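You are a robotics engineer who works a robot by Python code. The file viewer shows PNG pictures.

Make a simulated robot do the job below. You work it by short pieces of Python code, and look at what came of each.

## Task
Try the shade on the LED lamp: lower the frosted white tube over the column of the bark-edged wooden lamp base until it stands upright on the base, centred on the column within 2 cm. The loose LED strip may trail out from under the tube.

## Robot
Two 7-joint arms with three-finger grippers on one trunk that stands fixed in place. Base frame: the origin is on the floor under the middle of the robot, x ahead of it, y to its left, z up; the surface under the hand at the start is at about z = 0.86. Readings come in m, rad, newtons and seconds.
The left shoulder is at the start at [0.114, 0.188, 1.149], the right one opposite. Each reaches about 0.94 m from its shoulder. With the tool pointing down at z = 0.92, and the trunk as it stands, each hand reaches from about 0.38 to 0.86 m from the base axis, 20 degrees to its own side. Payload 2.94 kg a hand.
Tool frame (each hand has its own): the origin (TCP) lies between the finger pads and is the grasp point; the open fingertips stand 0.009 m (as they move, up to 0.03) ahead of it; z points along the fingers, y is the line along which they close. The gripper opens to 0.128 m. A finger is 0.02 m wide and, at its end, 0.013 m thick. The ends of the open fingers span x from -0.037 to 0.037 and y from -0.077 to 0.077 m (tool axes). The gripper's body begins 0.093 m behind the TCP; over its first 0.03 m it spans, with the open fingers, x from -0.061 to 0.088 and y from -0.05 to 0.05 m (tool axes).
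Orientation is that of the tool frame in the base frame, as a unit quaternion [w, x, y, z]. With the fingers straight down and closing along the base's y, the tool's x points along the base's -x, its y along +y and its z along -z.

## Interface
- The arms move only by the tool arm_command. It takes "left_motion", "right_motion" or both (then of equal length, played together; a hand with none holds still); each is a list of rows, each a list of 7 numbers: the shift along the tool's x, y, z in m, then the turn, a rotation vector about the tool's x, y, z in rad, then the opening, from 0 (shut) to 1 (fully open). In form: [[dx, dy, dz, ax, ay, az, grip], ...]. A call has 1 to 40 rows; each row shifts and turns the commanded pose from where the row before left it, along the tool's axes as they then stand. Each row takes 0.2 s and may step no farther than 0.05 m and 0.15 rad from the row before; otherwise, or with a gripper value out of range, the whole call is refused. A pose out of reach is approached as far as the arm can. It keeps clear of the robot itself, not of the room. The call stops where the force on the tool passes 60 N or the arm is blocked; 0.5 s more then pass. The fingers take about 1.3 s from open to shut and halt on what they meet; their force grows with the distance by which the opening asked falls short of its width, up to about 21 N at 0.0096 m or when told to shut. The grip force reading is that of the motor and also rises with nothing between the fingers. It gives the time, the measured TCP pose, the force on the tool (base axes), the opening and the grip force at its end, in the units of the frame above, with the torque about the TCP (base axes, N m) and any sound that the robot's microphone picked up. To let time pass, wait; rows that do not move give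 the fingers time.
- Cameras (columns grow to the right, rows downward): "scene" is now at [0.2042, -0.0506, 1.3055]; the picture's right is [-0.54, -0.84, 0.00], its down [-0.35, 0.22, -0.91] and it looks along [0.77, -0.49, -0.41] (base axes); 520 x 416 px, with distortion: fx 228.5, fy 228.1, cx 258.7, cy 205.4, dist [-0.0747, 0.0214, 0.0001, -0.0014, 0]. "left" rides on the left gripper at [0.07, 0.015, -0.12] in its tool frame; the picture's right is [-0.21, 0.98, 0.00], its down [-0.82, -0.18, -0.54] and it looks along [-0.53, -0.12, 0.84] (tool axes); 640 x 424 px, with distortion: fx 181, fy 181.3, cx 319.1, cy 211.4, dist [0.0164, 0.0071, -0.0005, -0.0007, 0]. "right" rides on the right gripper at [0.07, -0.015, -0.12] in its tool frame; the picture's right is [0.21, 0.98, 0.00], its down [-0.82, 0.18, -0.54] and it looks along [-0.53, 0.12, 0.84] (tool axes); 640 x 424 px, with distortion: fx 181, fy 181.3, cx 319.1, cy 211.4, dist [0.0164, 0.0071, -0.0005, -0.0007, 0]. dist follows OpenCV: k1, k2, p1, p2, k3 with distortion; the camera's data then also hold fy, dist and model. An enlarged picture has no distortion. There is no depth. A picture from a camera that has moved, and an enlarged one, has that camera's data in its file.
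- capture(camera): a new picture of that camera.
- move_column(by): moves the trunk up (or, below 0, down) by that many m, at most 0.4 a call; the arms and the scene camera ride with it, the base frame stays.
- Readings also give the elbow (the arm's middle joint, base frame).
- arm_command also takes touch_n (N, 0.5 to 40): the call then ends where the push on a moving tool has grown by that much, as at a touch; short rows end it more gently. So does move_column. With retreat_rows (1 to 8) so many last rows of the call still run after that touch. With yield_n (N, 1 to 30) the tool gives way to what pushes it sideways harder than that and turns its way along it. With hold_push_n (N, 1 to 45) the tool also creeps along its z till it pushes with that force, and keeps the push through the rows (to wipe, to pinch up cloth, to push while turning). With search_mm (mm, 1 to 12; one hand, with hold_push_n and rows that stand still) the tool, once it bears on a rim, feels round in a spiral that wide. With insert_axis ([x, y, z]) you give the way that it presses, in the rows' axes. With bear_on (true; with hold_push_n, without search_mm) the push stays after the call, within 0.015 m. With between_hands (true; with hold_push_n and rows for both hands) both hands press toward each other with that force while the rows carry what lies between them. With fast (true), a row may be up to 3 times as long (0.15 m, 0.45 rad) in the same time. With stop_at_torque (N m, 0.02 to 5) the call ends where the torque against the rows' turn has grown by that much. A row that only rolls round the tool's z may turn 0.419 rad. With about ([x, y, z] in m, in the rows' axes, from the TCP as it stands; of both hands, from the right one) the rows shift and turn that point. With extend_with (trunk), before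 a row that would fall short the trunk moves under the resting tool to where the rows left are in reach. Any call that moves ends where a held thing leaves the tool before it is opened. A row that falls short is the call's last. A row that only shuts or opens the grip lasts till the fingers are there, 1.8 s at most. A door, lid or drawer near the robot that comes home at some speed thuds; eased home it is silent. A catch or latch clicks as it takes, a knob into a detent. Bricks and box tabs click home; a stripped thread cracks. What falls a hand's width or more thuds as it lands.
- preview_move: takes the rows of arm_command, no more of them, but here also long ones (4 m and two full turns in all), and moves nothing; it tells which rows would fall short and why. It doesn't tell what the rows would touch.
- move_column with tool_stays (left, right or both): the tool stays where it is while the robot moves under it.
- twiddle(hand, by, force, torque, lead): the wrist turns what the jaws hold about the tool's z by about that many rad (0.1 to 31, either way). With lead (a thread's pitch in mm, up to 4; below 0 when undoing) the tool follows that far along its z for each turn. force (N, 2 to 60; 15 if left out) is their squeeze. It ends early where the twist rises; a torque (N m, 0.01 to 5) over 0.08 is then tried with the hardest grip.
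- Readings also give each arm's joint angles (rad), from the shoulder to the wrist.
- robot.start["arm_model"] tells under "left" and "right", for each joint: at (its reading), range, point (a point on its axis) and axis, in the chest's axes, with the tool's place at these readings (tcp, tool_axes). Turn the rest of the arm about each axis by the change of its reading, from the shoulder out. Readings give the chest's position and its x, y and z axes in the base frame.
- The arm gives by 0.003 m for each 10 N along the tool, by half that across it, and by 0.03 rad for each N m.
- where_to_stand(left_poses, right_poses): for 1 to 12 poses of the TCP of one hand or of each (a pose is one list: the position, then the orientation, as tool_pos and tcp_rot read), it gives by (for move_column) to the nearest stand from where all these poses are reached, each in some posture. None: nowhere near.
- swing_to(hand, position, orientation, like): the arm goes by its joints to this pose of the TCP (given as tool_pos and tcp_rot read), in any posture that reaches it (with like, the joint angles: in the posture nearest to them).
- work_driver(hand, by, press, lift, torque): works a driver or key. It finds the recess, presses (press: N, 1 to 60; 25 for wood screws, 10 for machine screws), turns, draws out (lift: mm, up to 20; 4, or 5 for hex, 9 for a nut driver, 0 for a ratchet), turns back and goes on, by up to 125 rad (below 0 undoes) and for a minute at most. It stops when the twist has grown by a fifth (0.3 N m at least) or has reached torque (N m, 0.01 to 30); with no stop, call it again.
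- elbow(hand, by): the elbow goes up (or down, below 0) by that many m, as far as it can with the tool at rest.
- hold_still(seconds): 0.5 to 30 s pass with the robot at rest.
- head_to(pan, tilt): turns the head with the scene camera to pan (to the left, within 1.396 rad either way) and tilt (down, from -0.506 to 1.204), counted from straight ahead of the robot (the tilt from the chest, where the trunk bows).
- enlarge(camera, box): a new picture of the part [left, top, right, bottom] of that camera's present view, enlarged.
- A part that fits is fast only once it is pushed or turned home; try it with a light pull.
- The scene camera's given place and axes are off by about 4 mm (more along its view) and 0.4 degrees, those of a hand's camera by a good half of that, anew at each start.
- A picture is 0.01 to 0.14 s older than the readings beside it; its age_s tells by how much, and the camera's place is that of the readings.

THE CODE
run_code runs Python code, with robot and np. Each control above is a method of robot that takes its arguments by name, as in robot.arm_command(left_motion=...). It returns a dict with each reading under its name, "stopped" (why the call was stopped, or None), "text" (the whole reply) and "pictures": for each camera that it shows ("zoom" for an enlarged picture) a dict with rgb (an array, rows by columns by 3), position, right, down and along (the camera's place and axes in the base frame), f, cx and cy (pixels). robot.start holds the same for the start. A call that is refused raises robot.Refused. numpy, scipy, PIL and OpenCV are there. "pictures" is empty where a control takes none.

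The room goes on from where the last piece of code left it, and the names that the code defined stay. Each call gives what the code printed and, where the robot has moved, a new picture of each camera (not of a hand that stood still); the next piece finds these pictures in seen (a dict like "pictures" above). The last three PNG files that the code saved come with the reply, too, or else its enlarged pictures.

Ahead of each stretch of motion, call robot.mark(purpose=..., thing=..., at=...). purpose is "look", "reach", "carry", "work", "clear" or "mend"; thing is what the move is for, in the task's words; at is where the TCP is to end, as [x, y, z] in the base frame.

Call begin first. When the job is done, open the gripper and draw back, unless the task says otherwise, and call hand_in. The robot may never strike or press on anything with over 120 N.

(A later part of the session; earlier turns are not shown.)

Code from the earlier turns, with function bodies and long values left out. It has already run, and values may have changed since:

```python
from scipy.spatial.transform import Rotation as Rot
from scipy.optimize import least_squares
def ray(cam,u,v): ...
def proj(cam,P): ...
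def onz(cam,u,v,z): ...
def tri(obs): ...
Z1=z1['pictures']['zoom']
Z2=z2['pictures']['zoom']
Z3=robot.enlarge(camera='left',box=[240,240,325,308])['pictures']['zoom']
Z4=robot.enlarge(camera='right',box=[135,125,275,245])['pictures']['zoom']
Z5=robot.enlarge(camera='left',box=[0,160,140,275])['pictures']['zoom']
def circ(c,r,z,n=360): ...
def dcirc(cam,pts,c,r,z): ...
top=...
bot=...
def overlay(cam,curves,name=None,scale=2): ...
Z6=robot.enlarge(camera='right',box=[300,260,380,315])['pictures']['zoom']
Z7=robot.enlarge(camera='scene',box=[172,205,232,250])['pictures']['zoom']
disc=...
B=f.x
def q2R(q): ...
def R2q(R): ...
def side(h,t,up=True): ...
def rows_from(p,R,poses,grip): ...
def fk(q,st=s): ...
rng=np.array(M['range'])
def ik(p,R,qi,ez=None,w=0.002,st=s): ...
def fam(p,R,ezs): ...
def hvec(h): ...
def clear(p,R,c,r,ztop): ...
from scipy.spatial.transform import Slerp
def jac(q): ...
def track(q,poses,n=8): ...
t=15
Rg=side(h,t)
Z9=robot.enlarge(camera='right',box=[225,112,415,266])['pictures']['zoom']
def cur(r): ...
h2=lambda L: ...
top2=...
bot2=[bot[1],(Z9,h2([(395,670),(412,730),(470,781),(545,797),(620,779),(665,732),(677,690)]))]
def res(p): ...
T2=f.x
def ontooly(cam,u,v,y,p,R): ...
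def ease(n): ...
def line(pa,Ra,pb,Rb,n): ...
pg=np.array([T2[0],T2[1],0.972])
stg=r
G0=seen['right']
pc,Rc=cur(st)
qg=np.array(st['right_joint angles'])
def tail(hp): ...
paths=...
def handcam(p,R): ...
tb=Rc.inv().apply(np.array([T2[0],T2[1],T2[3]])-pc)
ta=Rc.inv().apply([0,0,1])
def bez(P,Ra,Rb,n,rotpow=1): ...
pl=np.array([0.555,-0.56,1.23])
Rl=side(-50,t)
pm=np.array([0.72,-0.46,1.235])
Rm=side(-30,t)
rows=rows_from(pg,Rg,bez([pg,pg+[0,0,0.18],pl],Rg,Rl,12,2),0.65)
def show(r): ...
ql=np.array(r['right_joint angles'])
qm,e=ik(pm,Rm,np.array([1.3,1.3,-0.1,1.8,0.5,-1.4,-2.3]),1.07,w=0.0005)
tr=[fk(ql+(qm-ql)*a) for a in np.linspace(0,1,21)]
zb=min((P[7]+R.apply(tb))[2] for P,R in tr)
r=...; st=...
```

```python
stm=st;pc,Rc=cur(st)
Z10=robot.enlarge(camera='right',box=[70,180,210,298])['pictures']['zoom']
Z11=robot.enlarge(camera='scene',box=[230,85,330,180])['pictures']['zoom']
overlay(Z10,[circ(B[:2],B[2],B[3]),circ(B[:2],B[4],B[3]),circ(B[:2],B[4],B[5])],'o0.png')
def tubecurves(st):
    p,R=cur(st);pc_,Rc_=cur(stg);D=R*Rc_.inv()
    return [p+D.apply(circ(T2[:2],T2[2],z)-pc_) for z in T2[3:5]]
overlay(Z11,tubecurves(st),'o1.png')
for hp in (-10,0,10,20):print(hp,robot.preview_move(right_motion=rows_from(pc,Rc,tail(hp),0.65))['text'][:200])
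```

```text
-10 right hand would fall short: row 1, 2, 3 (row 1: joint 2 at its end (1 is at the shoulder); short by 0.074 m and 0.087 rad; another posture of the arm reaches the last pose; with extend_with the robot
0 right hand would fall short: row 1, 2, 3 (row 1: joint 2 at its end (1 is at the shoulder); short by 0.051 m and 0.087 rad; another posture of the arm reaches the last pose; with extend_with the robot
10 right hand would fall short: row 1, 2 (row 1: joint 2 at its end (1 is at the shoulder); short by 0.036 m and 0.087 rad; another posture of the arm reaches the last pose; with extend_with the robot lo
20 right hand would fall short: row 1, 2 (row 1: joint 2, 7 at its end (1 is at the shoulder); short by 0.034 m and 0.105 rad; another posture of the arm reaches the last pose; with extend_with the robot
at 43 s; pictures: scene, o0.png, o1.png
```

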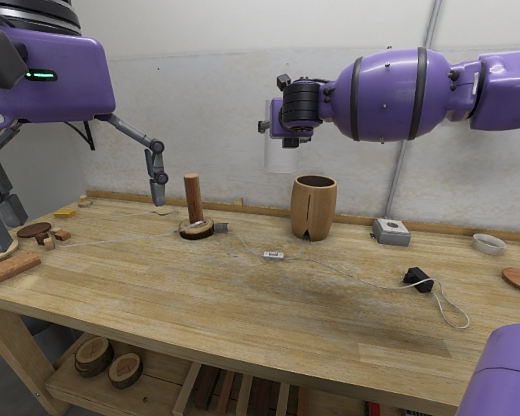

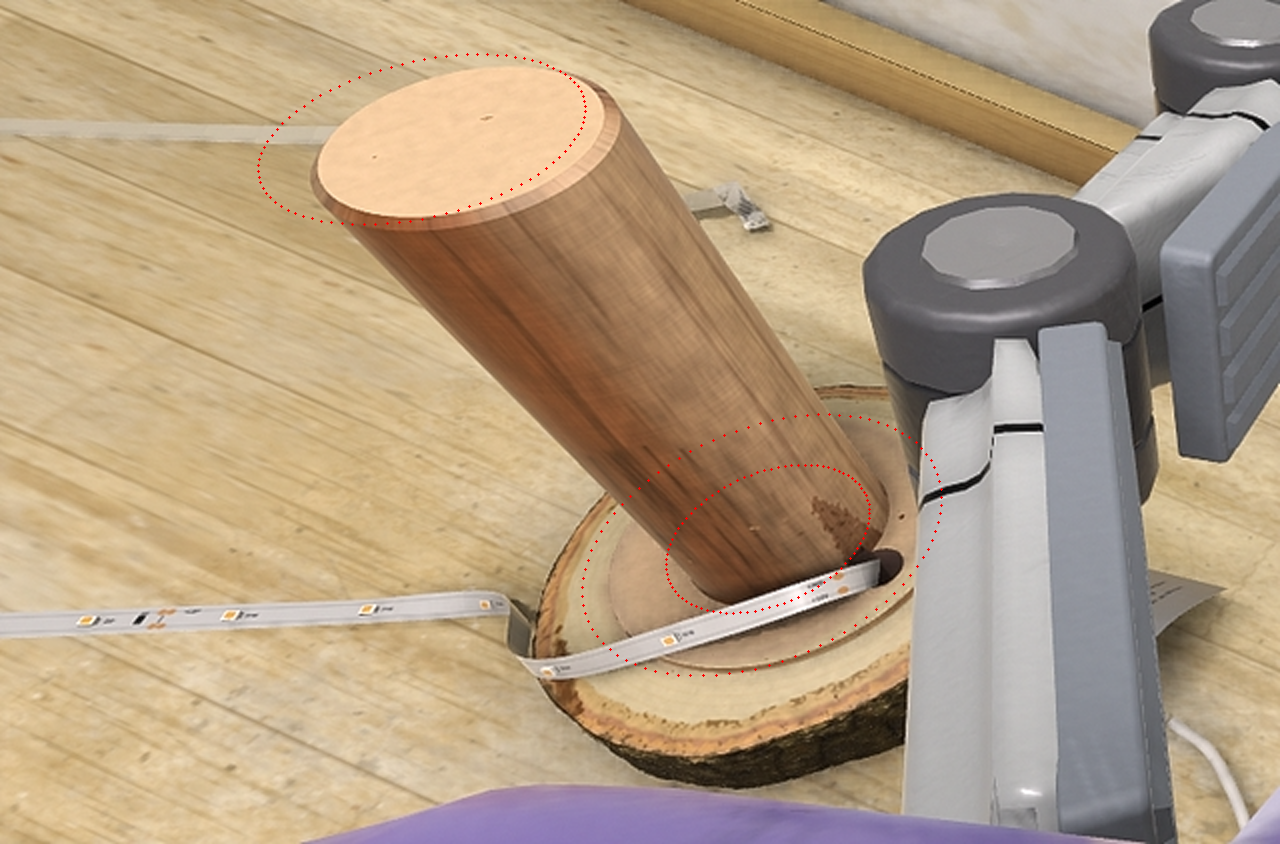

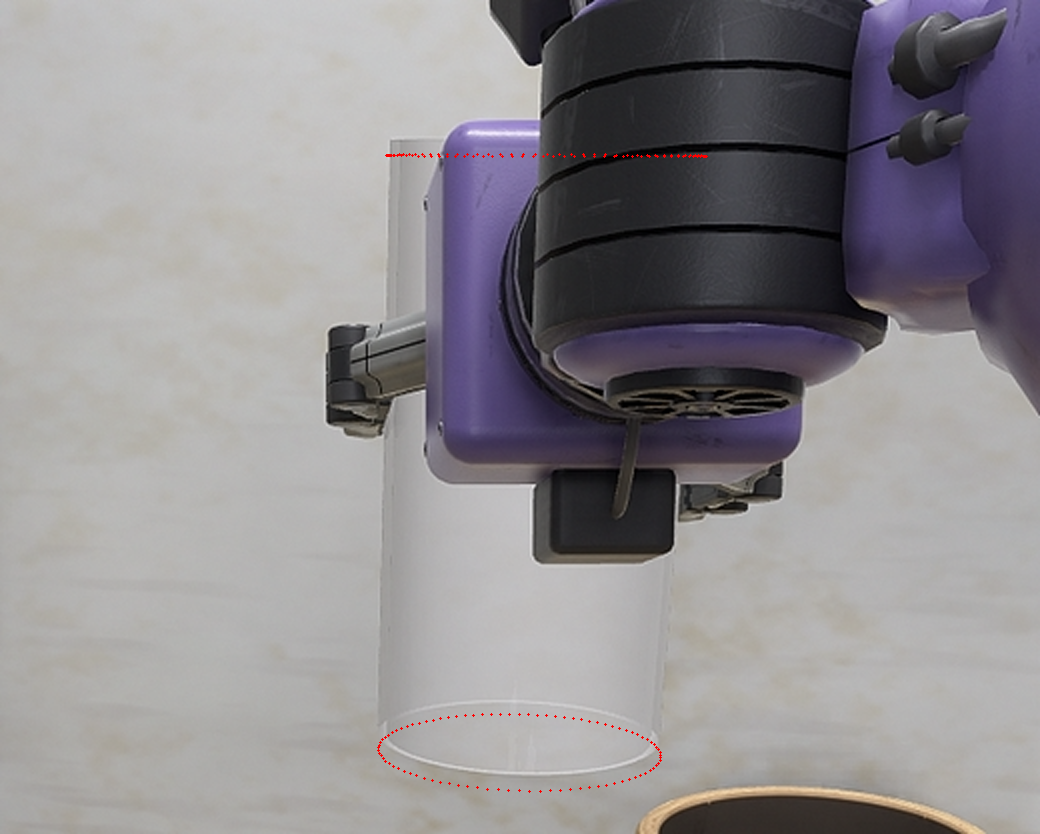

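```python
def adj(cam,e):
    c=dict(cam);A=np.stack([cam['right'],cam['down'],cam['along']],1)
    c['position']=np.array(cam['position'])+A@e[:3];A2=A@Rot.from_rotvec(e[3:]).as_matrix()
    c['right'],c['down'],c['along']=A2.T;return c
def dcurve(cam,pts,C):
    q=proj(cam,C);n=len(q);out=[]
    for p in pts:
        i=np.linalg.norm(q-p,axis=1).argmin();t_=q[(i+1)%n]-q[i-1];nn=np.array([t_[1],-t_[0]]);nn/=np.linalg.norm(nn)
        out.append((np.array(p)-q[i])@nn)
    return out
def dcyl(cam,pts,c,ax,r):
    o=[]
    for u,v in pts:
        d=ray(cam,u,v);n=np.cross(d,ax);n/=np.linalg.norm(n);w=np.array(c)-cam['position']
        o.append((abs(w@n)-r)/np.linalg.norm(w)*cam['f'])
    return o
who={id(Z1):0,id(Z2):0,id(Z7):0,id(Z11):0,id(Z3):1,id(Z5):1,id(Z4):2,id(Z6):2,id(Z9):2,id(Z10):2,id(G0):2}
OB=dict(
 ttop=[top[0],top[2]]+top2,tbot=[bot[0],bot[2]]+bot2,
 disc=disc+[(Z10,h2([(609,575),(615,612),(630,636),(690,664),(740,668),(800,655),(860,626),(900,592),(620,535)]))],
 colb=[(Z7,[(156,168),(165,176)]),(Z3,[(353,255),(345,243)]),(Z10,h2([(695,585),(715,600),(887,505),(884,532)]))],
 colt=[(Z1,h2([(352,137),(471,130),(411,116),(412,149)])),(Z10,h2([(318,172),(345,205),(410,217),(490,203),(560,172),(605,118),(580,80),(520,66),(440,79),(360,118)]))],
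 cols=[(Z1,[(177,100),(186,170),(196,245),(240,90),(247,160),(255,235)]),(Z7,[(137,20),(150,130),(261,20),(272,125)]),(Z3,[(248,340),(258,290),(342,330),(349,285)]),(Z10,h2([(400,283),(500,387),(600,487),(660,165),(750,298),(830,416)]))])
PT=[[(Z7,366,254),(Z3,221,159),(Z6,248,171)],[(Z7,98,224),(Z3,395,212),(Z6,451,298),(Z10,273,335)],[(Z7,176,188),(Z3,336,227),(Z6,394,301),(Z10,334,320)],[(Z7,2,253),(Z3,472,216),(Z6,467,304),(Z10,242,302)]]
HELD=[(Z11,stm,'bot',h2([(380,733),(430,764),(520,776),(600,769),(660,740),(520,699)]))]
def heldC(st_,Tp,z):
    p,R=cur(st_);pc_,Rc_=cur(stg);D=R*Rc_.inv();return p+D.apply(circ(Tp[:2],Tp[2],z)-pc_)
def resb(x):
    E=x[:18].reshape(3,6);Tp=x[18:23];Bp=x[23:30];P=x[30:].reshape(-1,3)
    C=lambda c:adj(c,E[who[id(c)]]);o=[]
    for c,p in OB['ttop']:o+=dcurve(C(c),p,circ(Tp[:2],Tp[2],Tp[4]))
    for c,p in OB['tbot']:o+=dcurve(C(c),p,circ(Tp[:2],Tp[2],Tp[3]))
    for c,p in OB['disc']:o+=dcurve(C(c),p,circ(Bp[:2],Bp[2],Bp[3]))
    for c,p in OB['colb']:o+=dcurve(C(c),p,circ(Bp[:2],Bp[4],Bp[3]))
    for c,p in OB['colt']:o+=dcurve(C(c),p,circ(Bp[:2],Bp[6],Bp[5]))
    for c,p in OB['cols']:o+=dcyl(C(c),p,[Bp[0],Bp[1],1.0],[0,0,1],Bp[4])
    for Pp,ob in zip(P,PT):
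        for c,u,v in ob:o+=list(proj(C(c),Pp)[0]-[u,v])
    for c,st_,k,p in HELD:o+=list(0.5*np.array(dcurve(C(c),p,heldC(st_,Tp,Tp[3] if k=='bot' else Tp[4]))))
    sig=np.array([[.003,.003,.005,.005,.005,.005],[.002,.002,.003,.003,.003,.003],[.002,.002,.003,.003,.003,.003]])
    return np.r_[np.array(o)/1.3,(E/sig).ravel()]
x0=np.r_[np.zeros(18),T2,B,0.023,np.array([tri(o)[0] for o in PT]).ravel()]
f=least_squares(resb,x0,x_scale=0.003,loss='soft_l1');X=f.x
cov=np.linalg.inv(f.jac.T@f.jac);sd=np.sqrt(np.diag(cov))
np.set_printoptions(precision=4)
print(X[:18].reshape(3,6));print('tube',X[18:23],sd[18:23]);print('base',X[23:30],sd[23:30]);print(X[30:].reshape(-1,3));print('rms',np.sqrt(np.mean(f.fun**2)),np.abs(f.fun).max())
B2=X[23:30];T3=X[18:23];E=X[:18].reshape(3,6)
bc=lambda:[circ(B2[:2],B2[2],B2[3]),circ(B2[:2],B2[4],B2[3]),circ(B2[:2],B2[6],B2[5])]
overlay(adj(Z10,E[2]),bc(),'o0.png');_=overlay(adj(Z7,E[0]),bc(),'o1.png')
```

```text
[[ 0.0015  0.0009  0.0048 -0.0037  0.0004 -0.0068]
 [ 0.0003  0.0015 -0.0001 -0.0006 -0.0002  0.0001]
 [ 0.0003  0.0002  0.0023  0.0017 -0.0003  0.0047]]
tube [ 0.5262 -0.6219  0.0479  0.8606  1.0454] [0.0012 0.0008 0.0002 0.0016 0.0014]
base [ 0.9438 -0.2594  0.0438  0.9003  0.0248  1.075   0.0227] [0.0018 0.0006 0.0002 0.0021 0.0002 0.0017 0.0002]
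[[ 0.8924 -0.3036  0.8644]
 [ 0.9202 -0.2022  0.8971]
 [ 0.9131 -0.2332  0.9072]
 [ 0.9689 -0.1718  0.8674]]
rms 0.7224292414104145 4.061846690135297
at 43 s; pictures: o0.png, o1.png
```

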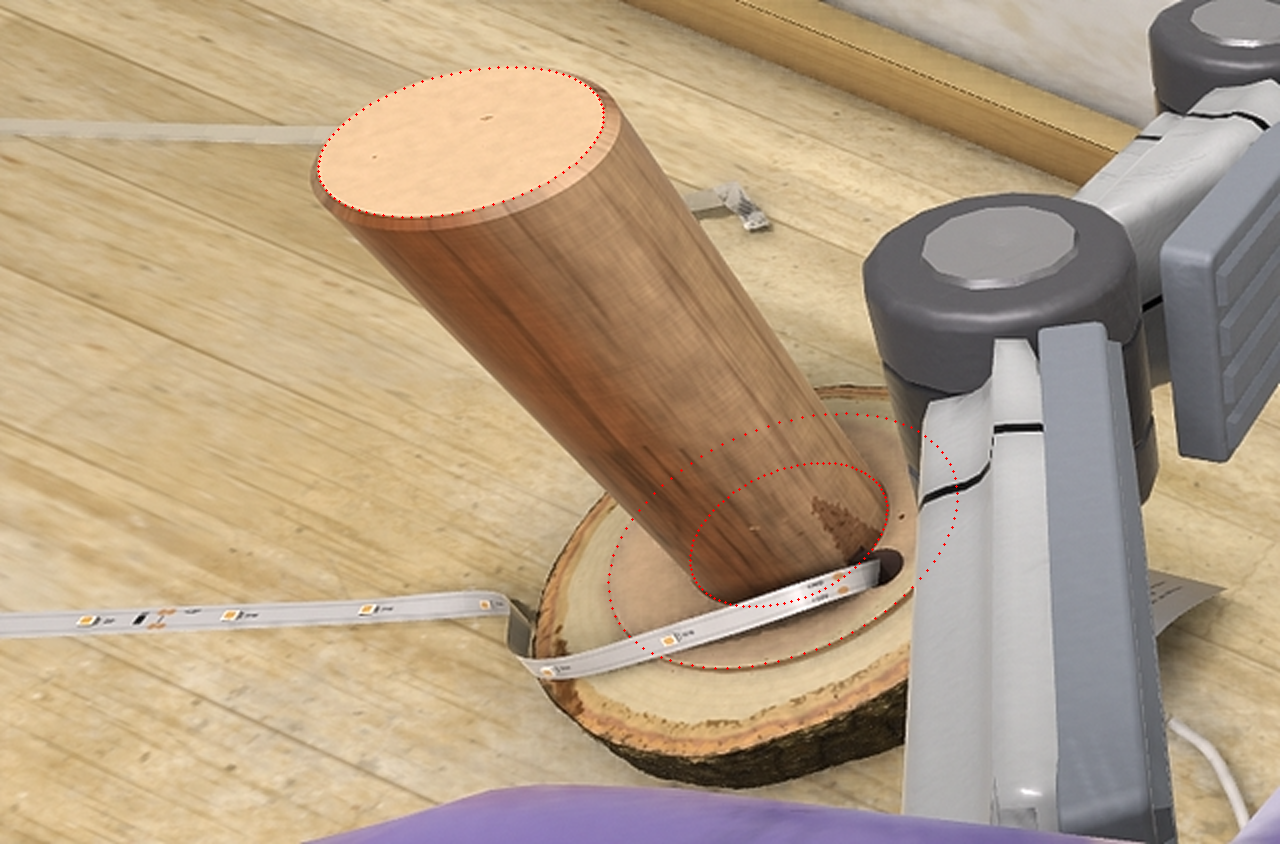

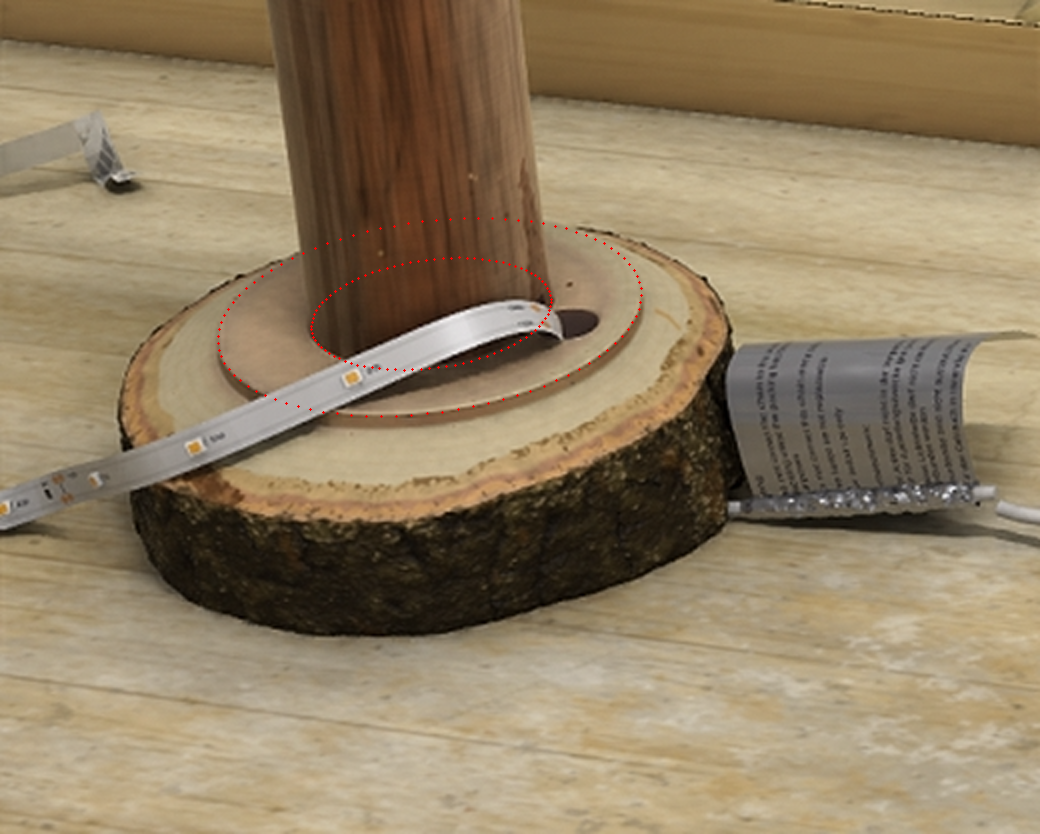

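```python
B=B2[:6].copy()
robot.mark(purpose='carry',thing='frosted white tube',at=[float(B[0]),float(B[1]),1.01])
r=robot.elbow(hand='right',by=-0.21);st=r;show(r);print(r['text'][-400:])
pc,Rc=cur(st)
for hp in (-10,0,10):print(hp,robot.preview_move(right_motion=rows_from(pc,Rc,tail(hp),0.65))['text'][:200])
```

```text
{'stopped': None, 'clock': 45.7, 'right_tool_pos': [0.7202, -0.4604, 1.2357], 'right_tcp_rot': [0.158, 0.767, -0.204, 0.588], 'right_ft_force': [0.1, 0.4, -2.2], 'right_moment': [0.0, 0.0, 0.01], 'right_width': 0.0946, 'right_finger_force': 21.0, 'right_joint angles': [-1.145, 2.091, 2.004, 1.758, 0.604, -1.213, -1.866], 'right_elbow': [0.236, -0.5109, 1.232], 'right hand out of reach, approached as far as the arm can': 'row 1'} []
ht_finger_force: 21.0
right_joint angles: [-1.145, 2.091, 2.004, 1.758, 0.604, -1.213, -1.866]
right_elbow: [0.236, -0.5109, 1.232]
right hand out of reach, approached as far as the arm can: row 1
trunk travel left (down, up): [-0.343, 0.204]
chest position: [0.0669, -0.0003, 1.1364]
chest axes: [[0.8444, 0.0, -0.5356], [0.0, 1.0, 0.0001], [0.5356, -0.0001, 0.8444]]
head pan, tilt: [-0.572, 0.428]
-10 right hand would fall short: row 1, 2, 3 (row 1: joint 2 at its end (1 is at the shoulder); short by 0.081 m and 0.087 rad; another posture of the arm reaches the last pose; with extend_with the robot
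0 right hand would fall short: row 1, 2, 3 (row 1: joint 2 at its end (1 is at the shoulder); short by 0.056 m and 0.087 rad; another posture of the arm reaches the last pose; with extend_with the robot
10 right hand would fall short: row 1, 2, 3 (row 1: joint 2 at its end (1 is at the shoulder); short by 0.042 m and 0.105 rad; another posture of the arm reaches the last pose; with extend_with the robot
at 46 s; pictures: scene
```

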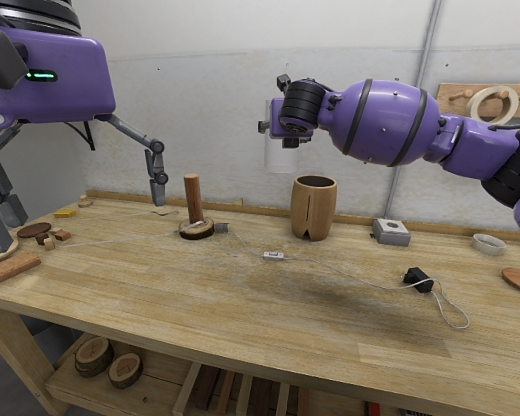

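```python
Rh=side(0,0)
for z in (0.9,1.05,1.2,1.35):
    o=[]
    for x in (1.0,1.04,1.07,1.10,1.14,1.18):
        w=robot.where_to_stand(right_poses=[[x,-0.19,z]+[float(a) for a in R2q(Rh)]])
        o.append((x,w.get('by',w['text'][:60])))
    print(z,o)
print(w['text'])
print(robot.preview_move(right_motion=rows_from(pc,Rc,tail(10)[:2],0.65))['text'])
```

```text
0.9 [(1.0, None), (1.04, None), (1.07, None), (1.1, None), (1.14, None), (1.18, None)]
1.05 [(1.0, None), (1.04, None), (1.07, None), (1.1, None), (1.14, None), (1.18, None)]
1.2 [(1.0, None), (1.04, None), (1.07, None), (1.1, None), (1.14, None), (1.18, None)]
1.35 [(1.0, None), (1.04, None), (1.07, None), (1.1, None), (1.14, None), (1.18, None)]
by: None
right hand would fall short: row 1, 2 (row 1: joint 2 at its end (1 is at the shoulder); short by 0.042 m and 0.105 rad; another posture of the arm reaches the last pose; with extend_with the robot looks for a place from which the rows are in reach)
at 50 s; pictures: scene
```

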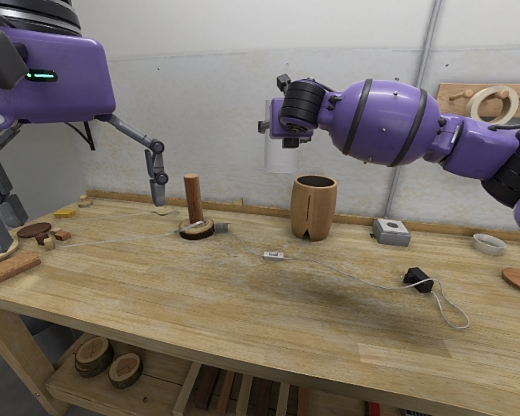

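```python
for z in (0.8,0.9,1.01,1.22,1.4):
    o=[]
    for x in (0.88,0.92,0.944,0.96,0.98):
        w=robot.where_to_stand(right_poses=[[x,-0.259,z]+[float(a) for a in R2q(side(0,15))]])
        o.append((x,w.get('by',w['text'][:60])))
    print(z,o)
def ikj(p,R,qi,j,val):
    def r(q):
        P,Rt=fk(q);return [*(P[7]-p),*(0.3*(Rt*R.inv()).as_rotvec()),0.3*(q[j]-val)]
    f=least_squares(r,qi,max_nfev=40);return f.x,np.linalg.norm(f.fun)
qn=np.array(st['right_joint angles'])
q=qn.copy()
for v in np.arange(-1.1,3.0,0.3):
    q,e=ikj(pm,Rm,q,0,v);print(np.round(q,2),round(e,3),np.round(fk(q)[0][3],3))
print()
q=qm.copy()
for v in list(np.arange(1.3,3.0,0.2)):
    q,e=ikj(pm,Rm,q+[0,0.1,-0.2,0,0,0,0],0,v);print(np.round(q,2),round(e,3),np.round(fk(q)[0][3],3))
```

```text
0.8 [(0.88, -0.2), (0.92, -0.3), (0.944, -0.3), (0.96, -0.3), (0.98, -0.3)]
0.9 [(0.88, -0.2), (0.92, -0.3), (0.944, -0.3), (0.96, -0.3), (0.98, -0.3)]
1.01 [(0.88, -0.1), (0.92, -0.2), (0.944, -0.2), (0.96, -0.2), (0.98, None)]
1.22 [(0.88, 0.0), (0.92, 0.1), (0.944, 0.1), (0.96, None), (0.98, None)]
1.4 [(0.88, None), (0.92, None), (0.944, None), (0.96, None), (0.98, None)]
[-1.1   2.09  1.96  1.76  0.61 -1.21 -1.86] 0.0 [ 0.235 -0.511  1.232]
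[-0.8   2.08  1.62  1.75  0.65 -1.18 -1.82] 0.0 [ 0.23  -0.509  1.247]
[-0.5   2.08  1.29  1.75  0.69 -1.15 -1.77] 0.0 [ 0.226 -0.506  1.261]
[-0.2   2.11  0.95  1.76  0.73 -1.11 -1.72] 0.0 [ 0.222 -0.5    1.278]
[ 0.1   2.17  0.58  1.78  0.77 -1.04 -1.64] 0.0 [ 0.216 -0.489  1.305]
[ 0.39  2.51  0.    1.8   0.85 -0.75 -1.31] 0.005 [ 0.201 -0.413  1.397]
[ 0.67  2.16  0.    1.91  0.78 -0.93 -1.63] 0.041 [ 0.17  -0.501  1.311]
[ 1.04  1.6   0.    1.93  0.56 -1.28 -2.07] 0.036 [ 0.232 -0.538  1.141]
[ 1.3   1.16  0.11  1.86  0.29 -1.57 -2.48] 0.0 [ 0.335 -0.469  1.044]
[ 1.6   0.42  0.65  1.87 -0.31 -1.56 -3.32] 0.0 [ 0.444 -0.242  0.985]
[ 1.9   0.13  1.01  1.89 -0.56 -1.36 -3.74] 0.0 [ 0.463 -0.117  1.055]
[ 2.2   0.    1.36  1.89 -0.69 -1.15 -4.05] 0.0 [ 0.454 -0.051  1.146]
[ 2.5  -0.01  1.7   1.89 -0.74 -0.94 -4.33] 0.0 [ 0.428 -0.025  1.242]
[ 2.8   0.08  2.04  1.89 -0.7  -0.71 -4.69] 0.0 [ 0.388 -0.038  1.342]

[ 1.3   1.41 -0.11  1.86  0.46 -1.47 -2.22] 0.0 [ 0.294 -0.509  1.109]
[ 1.5   1.66 -0.51  1.87  0.6  -1.33 -1.98] 0.0 [ 0.257 -0.524  1.185]
[ 1.7   1.72 -0.77  1.88  0.63 -1.28 -1.91] 0.0 [ 0.248 -0.523  1.21 ]
[ 1.9   1.75 -1.01  1.89  0.65 -1.25 -1.86] 0.0 [ 0.242 -0.521  1.226]
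[ 2.1   1.77 -1.24  1.89  0.65 -1.23 -1.83] 0.0 [ 0.238 -0.52   1.238]
[ 2.3   1.78 -1.47  1.89  0.65 -1.21 -1.8 ] 0.0 [ 0.235 -0.518  1.248]
[ 2.5   1.78 -1.7   1.89  0.65 -1.19 -1.78] 0.0 [ 0.233 -0.516  1.258]
[ 2.7   1.77 -1.92  1.89  0.65 -1.17 -1.75] 0.0 [ 0.23  -0.513  1.268]
[ 2.9   1.75 -2.15  1.89  0.65 -1.14 -1.71] 0.0 [ 0.227 -0.51   1.28 ]
at 55 s; pictures: scene
```

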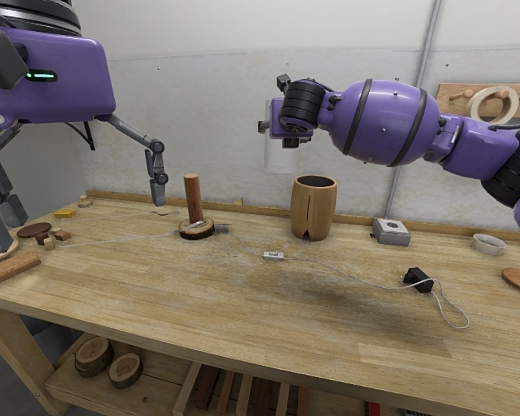

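```python
for z in (0.9,1.01,1.22):
    o=[]
    for x in (0.88,0.944,0.98,1.01,1.04):
        w=robot.where_to_stand(left_poses=[[x,0.259,z]+[float(a) for a in R2q(side(0,15))]])
        o.append((x,w.get('by')))
    print('left',z,o)
for hh in (-30,-15,0,15):
    print(hh,[robot.where_to_stand(right_poses=[[0.944,-0.259,z]+[float(a) for a in R2q(side(hh,15))] for z in zs]).get('by') for zs in ([1.01],[1.21],[1.01,1.21])])
for p_,h_ in ((pm,-30),([0.82,-0.36,1.25],-18),([0.944,-0.259,1.25],-5)):
  for qs in ([1.4,1.3,-0.2,1.6,0.5,-1.2,-2.3],[2.0,1.5,-1.1,1.6,0.6,-1.0,-2.0]):
    q,e=ik(np.array(p_),side(h_,t),np.array(qs));print(p_,h_,np.round(q,2),np.round(fk(q)[0][3],2))
    for a in np.linspace(0,1,7)[1:-1]:
        P,R=fk(qn+(q-qn)*a);print('     ',np.round(P[7],3),'bottom',np.round(P[7]+R.apply(tb),3),'tilt %.0f'%np.degrees(np.arccos(min(1,R.apply(ta)[2]))))
```

```text
left 0.9 [(0.88, -0.1), (0.944, -0.2), (0.98, -0.3), (1.01, -0.3), (1.04, -0.3)]
left 1.01 [(0.88, 0.0), (0.944, -0.2), (0.98, -0.2), (1.01, -0.2), (1.04, -0.2)]
left 1.22 [(0.88, 0.0), (0.944, 0.0), (0.98, 0.0), (1.01, None), (1.04, None)]
-30 [None, None, None]
-15 [0.0, None, None]
0 [-0.2, 0.1, None]
15 [-0.2, None, None]
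[ 0.72  -0.46   1.235] -30 [ 1.31  1.44 -0.13  1.86  0.48 -1.46 -2.2 ] [ 0.29 -0.51  1.12]
      [ 0.677 -0.517  1.294] bottom [ 0.684 -0.529  1.181] tilt 7
      [ 0.632 -0.577  1.313] bottom [ 0.64  -0.593  1.201] tilt 9
      [ 0.607 -0.618  1.293] bottom [ 0.615 -0.629  1.18 ] tilt 6
      [ 0.619 -0.617  1.253] bottom [ 0.625 -0.62   1.14 ] tilt 3
      [ 0.665 -0.564  1.225] bottom [ 0.668 -0.561  1.111] tilt 2
[ 0.72  -0.46   1.235] -30 [ 1.97  1.76 -1.1   1.89  0.65 -1.24 -1.85] [ 0.24 -0.52  1.23]
      [ 0.7  -0.48  1.27] bottom [ 0.704 -0.49   1.156] tilt 5
      [ 0.677 -0.518  1.282] bottom [ 0.684 -0.53   1.17 ] tilt 7
      [ 0.665 -0.546  1.271] bottom [ 0.672 -0.555  1.157] tilt 5
      [ 0.674 -0.547  1.246] bottom [ 0.679 -0.549  1.133] tilt 3
      [ 0.697 -0.513  1.23 ] bottom [ 0.7   -0.512  1.116] tilt 2
[0.82, -0.36, 1.25] -18 [ 1.63  1.18 -0.34  1.62  0.43 -1.34 -2.37] [ 0.38 -0.44  1.11]
      [ 0.663 -0.556  1.311] bottom [ 0.672 -0.57   1.198] tilt 8
      [ 0.604 -0.649  1.317] bottom [ 0.615 -0.662  1.205] tilt 8
      [ 0.591 -0.698  1.261] bottom [ 0.6   -0.699  1.147] tilt 5
      [ 0.648 -0.667  1.194] bottom [ 0.653 -0.655  1.081] tilt 7
      [ 0.746 -0.546  1.181] bottom [ 0.745 -0.532  1.068] tilt 8
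[0.82, -0.36, 1.25] -18 [ 2.05  1.47 -1.09  1.64  0.65 -1.13 -2.01] [ 0.33 -0.47  1.22]
      [ 0.688 -0.524  1.281] bottom [ 0.694 -0.533  1.168] tilt 5
      [ 0.658 -0.593  1.28 ] bottom [ 0.666 -0.598  1.167] tilt 5
      [ 0.662 -0.621  1.237] bottom [ 0.67  -0.616  1.124] tilt 5
      [ 0.712 -0.582  1.193] bottom [ 0.716 -0.566  1.081] tilt 8
      [ 0.778 -0.481  1.193] bottom [ 0.778 -0.466  1.08 ] tilt 8
[0.944, -0.259, 1.25] -5 [ 1.88  0.89 -0.44  1.12  0.47 -1.02 -2.63] [ 0.45 -0.34  1.13]
      [ 0.646 -0.612  1.329] bottom [ 0.658 -0.624  1.216] tilt 8
      [ 0.566 -0.751  1.307] bottom [ 0.581 -0.756  1.195] tilt 8
      [ 0.572 -0.809  1.189] bottom [ 0.585 -0.793  1.077] tilt 10
      [ 0.696 -0.733  1.083] bottom [ 0.699 -0.7    0.974] tilt 17
      [ 0.859 -0.529  1.098] bottom [ 0.853 -0.499  0.988] tilt 16
[0.944, -0.259, 1.25] -5 [ 2.14  1.11 -1.13  1.13  0.76 -0.83 -2.29] [ 0.42 -0.37  1.21]
      [ 0.671 -0.589  1.291] bottom [ 0.679 -0.595  1.177] tilt 5
      [ 0.625 -0.706  1.255] bottom [ 0.636 -0.7    1.142] tilt 6
      [ 0.654 -0.735  1.151] bottom [ 0.662 -0.709  1.04 ] tilt 14
      [ 0.766 -0.64   1.075] bottom [ 0.766 -0.601  0.968] tilt 20
      [ 0.888 -0.454  1.107] bottom [ 0.88  -0.423  0.998] tilt 17
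at 59 s; pictures: scene
```

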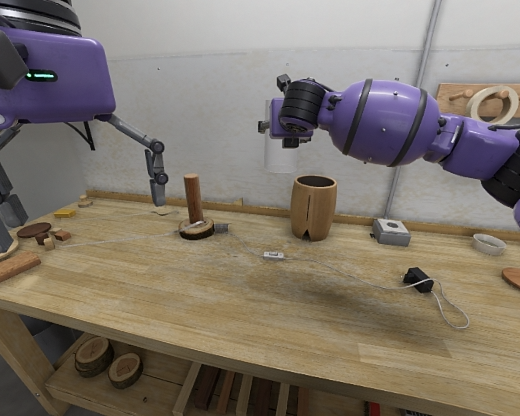

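```python
np.set_printoptions(precision=3)
def track2(q,poses,n=12):
    q=np.array(q,float)
    for p,R in poses:
        P,Ra=fk(q);pa=P[7];sl=Slerp([0,1],Rot.concatenate([Ra,R]))
        for a in np.linspace(0,1,n+1)[1:].tolist()+[1]:
            P,Rc_,J=jac(q);e=np.r_[pa+(np.array(p)-pa)*a-P[7],(sl(a)*Rc_.inv()).as_rotvec()]
            free=np.ones(7,bool)
            for it in range(3):
                Jf=J*free;d=Jf.T@np.linalg.solve(Jf@Jf.T+1e-5*np.eye(6),e);bad=((q+d<rng[:,0])|(q+d>rng[:,1]))&free
                if not bad.any():break
                free&=~bad
            q=np.clip(q+d,rng[:,0],rng[:,1])
    return q
print('check grasp',track2([0.061,1.518,0.463,2.416,0.199,-1.874,-1.501],[(pg,Rg)]),qg)
print('check lift',track2(qg,bez([pg,pg+[0,0,0.18],pl],Rg,Rl,6,2),3),ql)
def selfdown(q,zt):
    q=q.copy();P0,R0_=fk(q)
    for i in range(150):
        P,R,J=jac(q);n=np.linalg.svd(J)[2][-1];dz=fk(q+0.01*n)[0][3,2]-P[3,2]
        if dz>0:n=-n
        e=np.r_[P0[7]-P[7],(R0_*R.inv()).as_rotvec()]
        q2=q+0.04*n+np.linalg.pinv(J)@e
        if ((q2<rng[:,0])|(q2>rng[:,1])).any() or P[3,2]<zt:break
        q=q2
    return q
for p_,h_ in (([0.72,-0.46,1.235],-10),([0.72,-0.46,1.235],0),([0.72,-0.46,1.235],10),([0.73,-0.44,1.225],15),([0.72,-0.42,1.225],15),([0.74,-0.45,1.225],20),([0.72,-0.46,1.235],20)):
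    q1=track2(qn,[(p_,side(h_,t))]);q2=selfdown(q1,1.08);q3=track2(q2,tail(10)[:1]);q4=track2(q3,tail(10)[1:2])
    print(p_,h_)
    for q in (q1,q2,q3,q4):print('    ',q,fk(q)[0][3],fk(q)[0][7])
```

```text
check grasp [ 0.083  1.489  0.274  2.08   0.078 -1.524 -1.434] [ 0.087  1.494  0.26   2.079  0.077 -1.527 -1.426]
check lift [ 0.149  1.684  0.881  2.089  0.566 -1.64  -1.913] [ 0.164  1.676  0.871  2.093  0.565 -1.644 -1.918]
[0.72, -0.46, 1.235] -10
     [-1.15   1.926  1.944  1.74   0.866 -0.726 -2.125] [ 0.18  -0.532  1.24 ] [ 0.72  -0.46   1.235]
     [ 1.036  1.397  0.243  1.814  0.789 -1.17  -2.57 ] [ 0.257 -0.525  1.08 ] [ 0.72  -0.46   1.235]
     [ 1.788  0.931 -0.344  1.093  0.828 -0.878 -3.001] [ 0.437 -0.361  1.109] [ 0.944 -0.259  1.225]
     [ 1.423  0.853 -0.337  1.17   0.69  -0.573 -2.916] [ 0.398 -0.373  0.992] [ 0.944 -0.259  1.01 ]
[0.72, -0.46, 1.235] 0
     [-1.152  1.884  1.912  1.672  1.171 -0.511 -2.453] [ 0.166 -0.535  1.242] [ 0.72  -0.46   1.235]
     [ 0.955  1.411  0.335  1.741  1.032 -1.043 -2.794] [ 0.242 -0.531  1.079] [ 0.72  -0.46   1.235]
     [ 1.788  0.932 -0.346  1.093  0.83  -0.878 -2.999] [ 0.437 -0.361  1.109] [ 0.944 -0.259  1.225]
     [ 1.424  0.855 -0.339  1.17   0.69  -0.572 -2.914] [ 0.398 -0.373  0.992] [ 0.944 -0.259  1.01 ]
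[0.72, -0.46, 1.235] 10
     [-1.145  1.863  1.87   1.664  1.524 -0.389 -2.819] [ 0.158 -0.537  1.242] [ 0.714 -0.437  1.227]
     [ 0.895  1.409  0.381  1.731  1.232 -0.973 -2.964] [ 0.233 -0.534  1.074] [ 0.714 -0.437  1.227]
     [ 1.793  0.944 -0.37   1.093  0.843 -0.868 -2.988] [ 0.436 -0.363  1.112] [ 0.944 -0.259  1.225]
     [ 1.429  0.867 -0.364  1.17   0.693 -0.562 -2.893] [ 0.398 -0.376  0.995] [ 0.944 -0.259  1.01 ]
[0.73, -0.44, 1.225] 15
     [-1.145  1.887  1.833  1.728  1.454 -0.329 -2.752] [ 0.167 -0.536  1.239] [ 0.716 -0.393  1.206]
     [ 0.853  1.439  0.309  1.797  1.26  -0.863 -2.918] [ 0.225 -0.538  1.08 ] [ 0.716 -0.393  1.206]
     [ 1.803  0.964 -0.414  1.094  0.866 -0.85  -2.968] [ 0.434 -0.367  1.117] [ 0.944 -0.259  1.225]
     [ 1.439  0.889 -0.407  1.171  0.698 -0.546 -2.855] [ 0.398 -0.38   1.001] [ 0.944 -0.259  1.01 ]
[0.72, -0.42, 1.225] 15
     [-1.145  1.883  1.864  1.71   1.57  -0.361 -2.866] [ 0.166 -0.536  1.241] [ 0.713 -0.395  1.218]
     [ 0.901  1.414  0.329  1.779  1.282 -0.931 -2.966] [ 0.234 -0.534  1.075] [ 0.713 -0.395  1.218]
     [ 1.797  0.952 -0.388  1.094  0.852 -0.86  -2.979] [ 0.435 -0.365  1.114] [ 0.944 -0.259  1.225]
     [ 1.433  0.877 -0.382  1.171  0.696 -0.555 -2.877] [ 0.398 -0.378  0.998] [ 0.944 -0.259  1.01 ]
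[0.74, -0.45, 1.225] 20
     [-1.145  1.902  1.818  1.751  1.519 -0.292 -2.826] [ 0.173 -0.535  1.238] [ 0.715 -0.367  1.198]
     [ 0.858  1.437  0.274  1.822  1.301 -0.825 -2.946] [ 0.226 -0.537  1.079] [ 0.715 -0.367  1.198]
     [ 1.805  0.967 -0.421  1.094  0.87  -0.847 -2.964] [ 0.434 -0.368  1.117] [ 0.944 -0.259  1.225]
     [ 1.441  0.893 -0.415  1.171  0.699 -0.543 -2.848] [ 0.397 -0.381  1.002] [ 0.944 -0.259  1.01 ]
[0.72, -0.46, 1.235] 20
     [-1.145  1.857  1.846  1.782  1.576 -0.319 -2.868] [ 0.156 -0.538  1.242] [ 0.699 -0.373  1.211]
     [ 0.822  1.43   0.363  1.845  1.32  -0.883 -2.955] [ 0.22  -0.539  1.076] [ 0.699 -0.373  1.211]
     [ 1.805  0.968 -0.424  1.094  0.871 -0.846 -2.963] [ 0.434 -0.368  1.118] [ 0.944 -0.259  1.225]
     [ 1.441  0.894 -0.417  1.171  0.699 -0.542 -2.846] [ 0.397 -0.381  1.002] [ 0.944 -0.259  1.01 ]
at 59 s; pictures: none, as the robot has not moved
```

```python
p1=np.array([0.72,-0.455,1.23]);R1=side(-5,t)
q1=track2(qn,[(p1,R1)]);q2=selfdown(q1,1.10);print(q1,q2)
rows=rows_from(pc,Rc,line(pc,Rc,p1,R1,6),0.65)
pv=robot.preview_move(right_motion=rows)['text'];print(pv)
if 'every row' in pv and q2[0]>0.7:
    robot.mark(purpose='carry',thing='frosted white tube',at=[float(B[0]),float(B[1]),1.01])
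    r=robot.arm_command(right_motion=rows);show(r)
    r=robot.elbow(hand='right',by=-0.15);st=r;show(r)
    pc,Rc=cur(st)
    for hp in (-5,0,5,10):print(hp,robot.preview_move(right_motion=rows_from(pc,Rc,tail(hp),0.65))['text'][:200])
```

```text
[-1.152  1.903  1.919  1.727  0.96  -0.614 -2.225] [ 0.933  1.483  0.259  1.795  0.925 -1.026 -2.591]
every row is in reach
{'stopped': None, 'clock': 64.0, 'right_tool_pos': [0.7184, -0.4551, 1.2294], 'right_tcp_rot': [0.027, 0.791, -0.036, 0.61], 'right_ft_force': [-0.5, 0.0, -2.2], 'right_moment': [0.0, -0.02, 0.07], 'right_width': 0.0946, 'right_finger_force': 21.1, 'right_joint angles': [-1.176, 1.901, 1.936, 1.733, 0.939, -0.609, -2.201], 'right_elbow': [0.1703, -0.5346, 1.2415], "right joints allow a turn about the tool's z of": [5.236, -0.698]} []
{'stopped': None, 'clock': 67.8, 'right_tool_pos': [0.7201, -0.4559, 1.2277], 'right_tcp_rot': [0.026, 0.792, -0.036, 0.608], 'right_ft_force': [0.0, 0.7, -1.8], 'right_moment': [0.0, -0.04, -0.01], 'right_width': 0.0946, 'right_finger_force': 21.0, 'right_joint angles': [0.916, 1.496, 0.255, 1.798, 0.925, -1.011, -2.573], 'right_elbow': [0.231, -0.5395, 1.1047]} []
-5 right hand would fall short: row 1, 2, 3 (row 1: joint 2 at its end (1 is at the shoulder); short by 0.056 m and 0.0 rad; another posture of the arm reaches the last pose; with extend_with the robot l
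0 right hand would fall short: row 1, 2, 3 (row 1: joint 2 at its end (1 is at the shoulder); short by 0.05 m and 0.017 rad; another posture of the arm reaches the last pose; with extend_with the robot 
5 right hand would fall short: row 1, 2, 3 (row 1: joint 2 at its end (1 is at the shoulder); short by 0.044 m and 0.017 rad; another posture of the arm reaches the last pose; with extend_with the robot
10 right hand would fall short: row 1, 2 (row 1: joint 2 at its end (1 is at the shoulder); short by 0.039 m and 0.035 rad; another posture of the arm reaches the last pose; with extend_with the robot lo
at 68 s; pictures: scene, right
```

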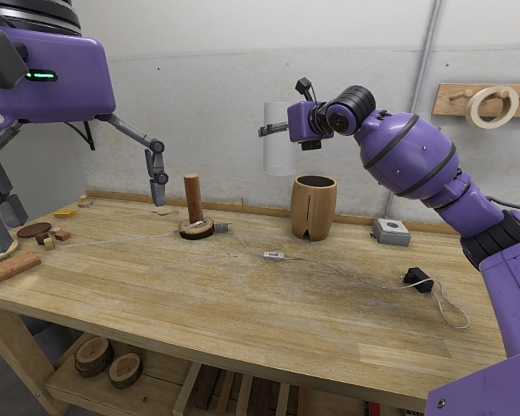

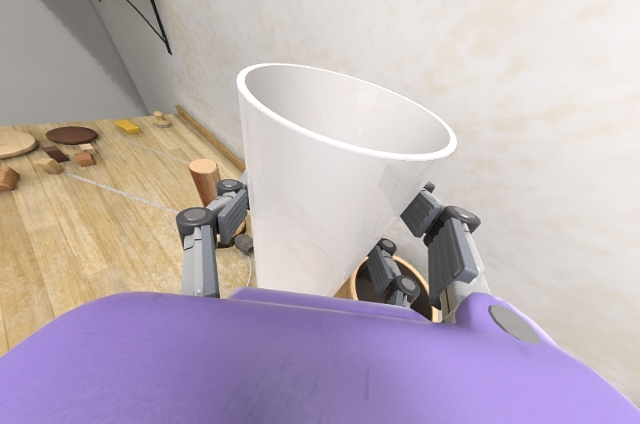

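```python
qn=np.array(st['right_joint angles']);G1=seen['right'];st1=st
print(track2(qn,tail(0)[:1]))
def pv(poses):return robot.preview_move(right_motion=rows_from(pc,Rc,poses,0.65))['text'][:170]
hov=np.array([B[0],B[1],1.21])
print('fine',pv(line(pc,Rc,hov,side(-5,t),14)+tail(-5)[1:]))
for name,way in {
 'fwd':[([0.82,-0.455,1.23],side(-5,t))],
 'fwd2':[([0.87,-0.44,1.23],side(-10,t))],
 'up':[([0.80,-0.42,1.30],side(-5,t)),([0.92,-0.30,1.29],side(-5,t))],
 'left':[([0.74,-0.30,1.23],side(-5,t))],
 'down':[([0.80,-0.38,1.12],side(-10,t)),([0.87,-0.35,1.2],side(-10,t))],
 'turn':[([0.80,-0.40,1.23],side(-25,t)),([0.88,-0.33,1.23],side(-25,t))],
 }.items():
    print(name,pv(way+tail(-5)))
```

```text
[ 1.815  0.932 -0.453  1.151  0.584 -0.937 -2.687]
fine right hand would fall short: row 11, 12, 13, 14, 15, 16 (row 11: joint 2 at its end (1 is at the shoulder); short by 0.021 m and 0.0 rad; another posture of the arm reach
fwd right hand would fall short: row 2, 3, 4 (row 2: joint 2 at its end (1 is at the shoulder); short by 0.067 m and 0.0 rad; another posture of the arm reaches the last pose
fwd2 right hand would fall short: row 2, 3, 4 (row 2: joint 2 at its end (1 is at the shoulder); short by 0.083 m and 0.035 rad; another posture of the arm reaches the last po
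up right hand would fall short: row 2, 3, 4, 5 (row 2: joint 2 at its end (1 is at the shoulder); short by 0.031 m and 0.0 rad; another posture of the arm reaches the last p
left right hand would fall short: row 2, 3, 4 (row 2: joint 2 at its end (1 is at the shoulder); short by 0.052 m and 0.0 rad; another posture of the arm reaches the last pose
down right hand would fall short: row 3, 4, 5 (row 3: joint 2 at its end (1 is at the shoulder); short by 0.062 m and 0.052 rad; another posture of the arm reaches the last po
turn right hand would fall short: row 2, 3, 4, 5 (row 2: joint 2 at its end (1 is at the shoulder); short by 0.018 m and 0.0 rad; another posture of the arm reaches the last p
at 72 s; pictures: scene
```

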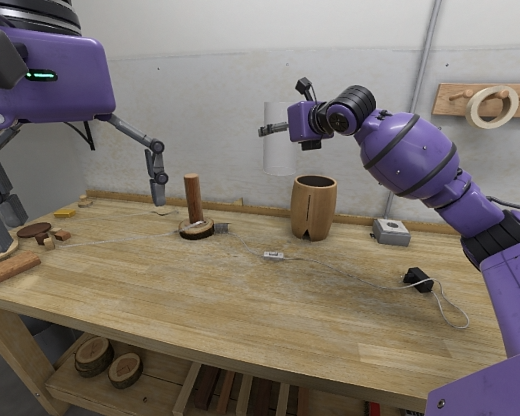

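```python
import re
def lin(pa,Ra,pb,Rb,n):
    sl=Slerp([0,1],Rot.concatenate([Ra,Rb]));return [(pa+(np.array(pb)-pa)*a,sl(min(a,1))) for a in np.linspace(0,1,n+1)[1:]]
for tgt,hh in (([0.98,-0.227,1.22],-5),([1.0,-0.455,1.23],-5),([0.74,-0.15,1.23],-5),([0.95,-0.25,0.95],-5),([0.72,-0.455,0.8],-5),([0.72,-0.455,0.8],-30),([0.9,-0.3,1.5],-5),([0.85,-0.35,1.23],-50),([0.95,-0.6,1.1],-30)):
    poses=lin(pc,Rc,tgt,side(hh,t),30);tx=robot.preview_move(right_motion=rows_from(pc,Rc,poses,0.65))['text']
    m=re.search(r'\(row (\d+): ([^;]*;[^;]*)',tx)
    k=int(m.group(1)) if m else 30
    print(tgt,hh,k,poses[k-1][0],m.group(2) if m else tx,'\n     model',track2(qn,poses[:k],1))
```

```text
[0.98, -0.227, 1.22] -5 22 [ 0.911 -0.288  1.222] joint 2 at its end (1 is at the shoulder); short by 0.012 m and 0.0 rad 
     model [ 1.73   0.998 -0.412  1.32   0.503 -1.047 -2.565]
[1.0, -0.455, 1.23] -5 23 [ 0.935 -0.455  1.229] joint 2 at its end (1 is at the shoulder); short by 0.009 m and 0.0 rad 
     model [ 1.817  1.152 -0.484  0.899  0.925 -0.758 -2.986]
[0.74, -0.15, 1.23] -5 30 [ 0.74 -0.15  1.23] every row is in reach 
     model [ 1.715  1.022 -0.49   2.001  0.415 -1.605 -2.185]
[0.95, -0.25, 0.95] -5 30 [ 0.95 -0.25  0.95] every row is in reach 
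     model [ 1.402  0.711 -0.379  1.144  0.057 -0.666 -2.359]
[0.72, -0.455, 0.8] -5 30 [ 0.72  -0.455  0.8  ] every row is in reach 
     model [ 0.544  0.812  0.117  1.611  0.265 -0.378 -2.623]
[0.72, -0.455, 0.8] -30 30 [ 0.72  -0.455  0.8  ] every row is in reach 
     model [ 0.667  0.697 -0.007  1.666 -0.423 -0.869 -2.015]
[0.9, -0.3, 1.5] -5 22 [ 0.852 -0.342  1.427] joint 2 at its end (1 is at the shoulder); short by 0.008 m and 0.0 rad 
     model [ 2.143  1.096 -0.435  1.109  0.722 -1.252 -2.829]
[0.85, -0.35, 1.23] -50 25 [ 0.828 -0.368  1.23 ] joint 2 at its end (1 is at the shoulder); short by 0.005 m and 0.017 rad 
     model [ 1.78   1.009 -0.532  1.446  0.059 -1.634 -2.15 ]
[0.95, -0.6, 1.1] -30 27 [ 0.927 -0.586  1.113] the arm would meet the robot's body; short by 0.011 m and 0.017 rad 
     model [ 1.641  1.046 -0.285  0.74   0.336 -0.667 -2.621]
at 76 s; pictures: scene
```

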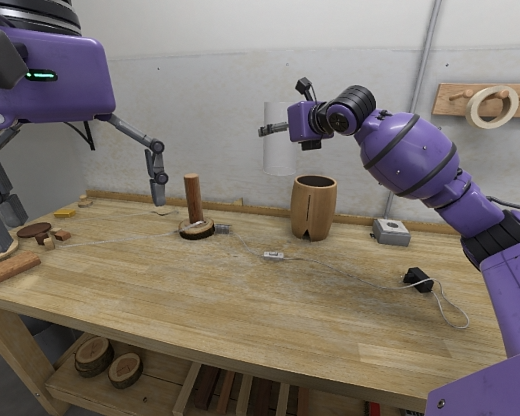

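```python
R5=side(-5,t)
base=lin(pc,Rc,[0.95,-0.25,0.95],R5,30)
for k in (30,20,15,12,9,6,3):
    print(k,base[k-1][0],pv(base[:k]+[(hov,R5)]+tail(-5)[1:]))
print('one row',pv([base[-1],(hov,R5)]))
```

```text
30 [ 0.95 -0.25  0.95] right hand would fall short: row 31, 32 (row 31: the arm would meet the robot's body; short by 0.076 m and 0.0 rad; another posture of the arm reaches the last pose; with
20 [ 0.873 -0.319  1.043] right hand would fall short: row 21, 22 (row 21: the arm would meet the robot's body; short by 0.049 m and 0.0 rad; another posture of the arm reaches the last pose; with
15 [ 0.835 -0.353  1.089] right hand would fall short: row 16, 17 (row 16: the arm would meet the robot's body; short by 0.048 m and 0.0 rad; another posture of the arm reaches the last pose; with
12 [ 0.812 -0.374  1.117] right hand would fall short: row 13, 14 (row 13: the arm would meet the robot's body; short by 0.061 m and 0.0 rad; another posture of the arm reaches the last pose; with
9 [ 0.789 -0.394  1.144] right hand would fall short: row 10, 11 (row 10: the arm would meet the robot's body; short by 0.054 m and 0.0 rad; another posture of the arm reaches the last pose; with
6 [ 0.766 -0.415  1.172] right hand would fall short: row 7, 8 (row 7: the arm would meet the robot's body; short by 0.072 m and 0.0 rad; another posture of the arm reaches the last pose; with ex
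3 [ 0.743 -0.435  1.2  ] right hand would fall short: row 4, 5, 6 (row 4: joint 2 at its end (1 is at the shoulder); short by 0.052 m and 0.0 rad; another posture of the arm reaches the last pose
one row right hand would fall short: row 2 (row 2: the arm would meet the robot's body; short by 0.077 m and 0.0 rad; the last pose is in reach with the trunk moved by 0.1 m; wit
at 80 s; pictures: scene
```

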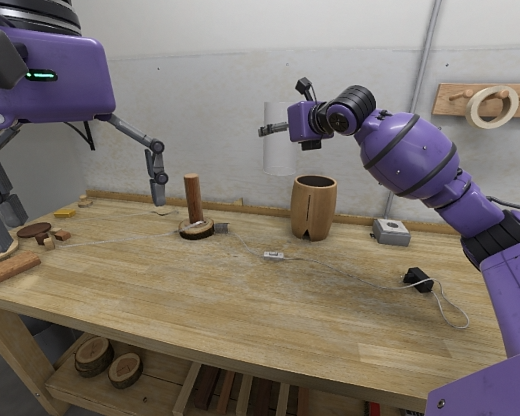

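```python
for p_,hh in (([0.93,-0.55,1.22],-25),([0.93,-0.55,1.1],-25),([0.944,-0.259,1.205],-5),([0.944,-0.259,1.15],-5),([0.944,-0.259,1.10],-5),([0.944,-0.259,1.01],-5),([0.944,-0.259,1.01],-10)):
    a=robot.where_to_stand(right_poses=[p_+[float(a) for a in R2q(side(hh,15))]]).get('by')
    b=robot.where_to_stand(left_poses=[[p_[0],-p_[1],p_[2]]+[float(a) for a in R2q(side(-hh,15))]]).get('by')
    print(p_,hh,a,b)
for hh in (-20,-5,10):
    Rh=side(hh,t);lo=np.array([B[0],B[1],1.0])
    poses=[base[14],(lo,Rh)]+lin(lo,Rh,lo+[0,0,0.25],Rh,25)
    tx=robot.preview_move(right_motion=rows_from(pc,Rc,poses,0.65))['text']
    m=re.search(r'\(row (\d+): (.*)',tx);k=int(m.group(1)) if m else 27
    print(hh,k,poses[k-1][0],m.group(2)[:140] if m else tx,track2(qn,poses[:k],3))
```

```text
[0.93, -0.55, 1.22] -25 None None
[0.93, -0.55, 1.1] -25 None -0.1
[0.944, -0.259, 1.205] -5 0.1 0.0
[0.944, -0.259, 1.15] -5 0.1 0.0
[0.944, -0.259, 1.1] -5 0.1 -0.1
[0.944, -0.259, 1.01] -5 0.0 -0.2
[0.944, -0.259, 1.01] -10 0.0 -0.2
-20 13 [ 0.944 -0.259  1.11 ] the arm would meet the robot's body; short by 0.008 m and 0.0 rad; the last pose is in reach with the trunk moved by 0.15 m; with extend_wit [ 1.659  0.732 -0.414  1.187 -0.009 -1.106 -2.282]
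-5 17 [ 0.944 -0.259  1.15 ] the arm would meet the robot's body; short by 0.01 m and 0.0 rad; the last pose is in reach with the trunk moved by 0.1 m; with extend_with  [ 1.671  0.877 -0.421  1.23   0.367 -0.937 -2.522]
10 17 [ 0.944 -0.259  1.15 ] the arm would meet the robot's body; short by 0.01 m and 0.0 rad; the last pose is in reach with the trunk moved by 0.1 m; with extend_with  [ 1.689  1.019 -0.537  1.172  0.861 -0.701 -2.834]
at 84 s; pictures: scene
```

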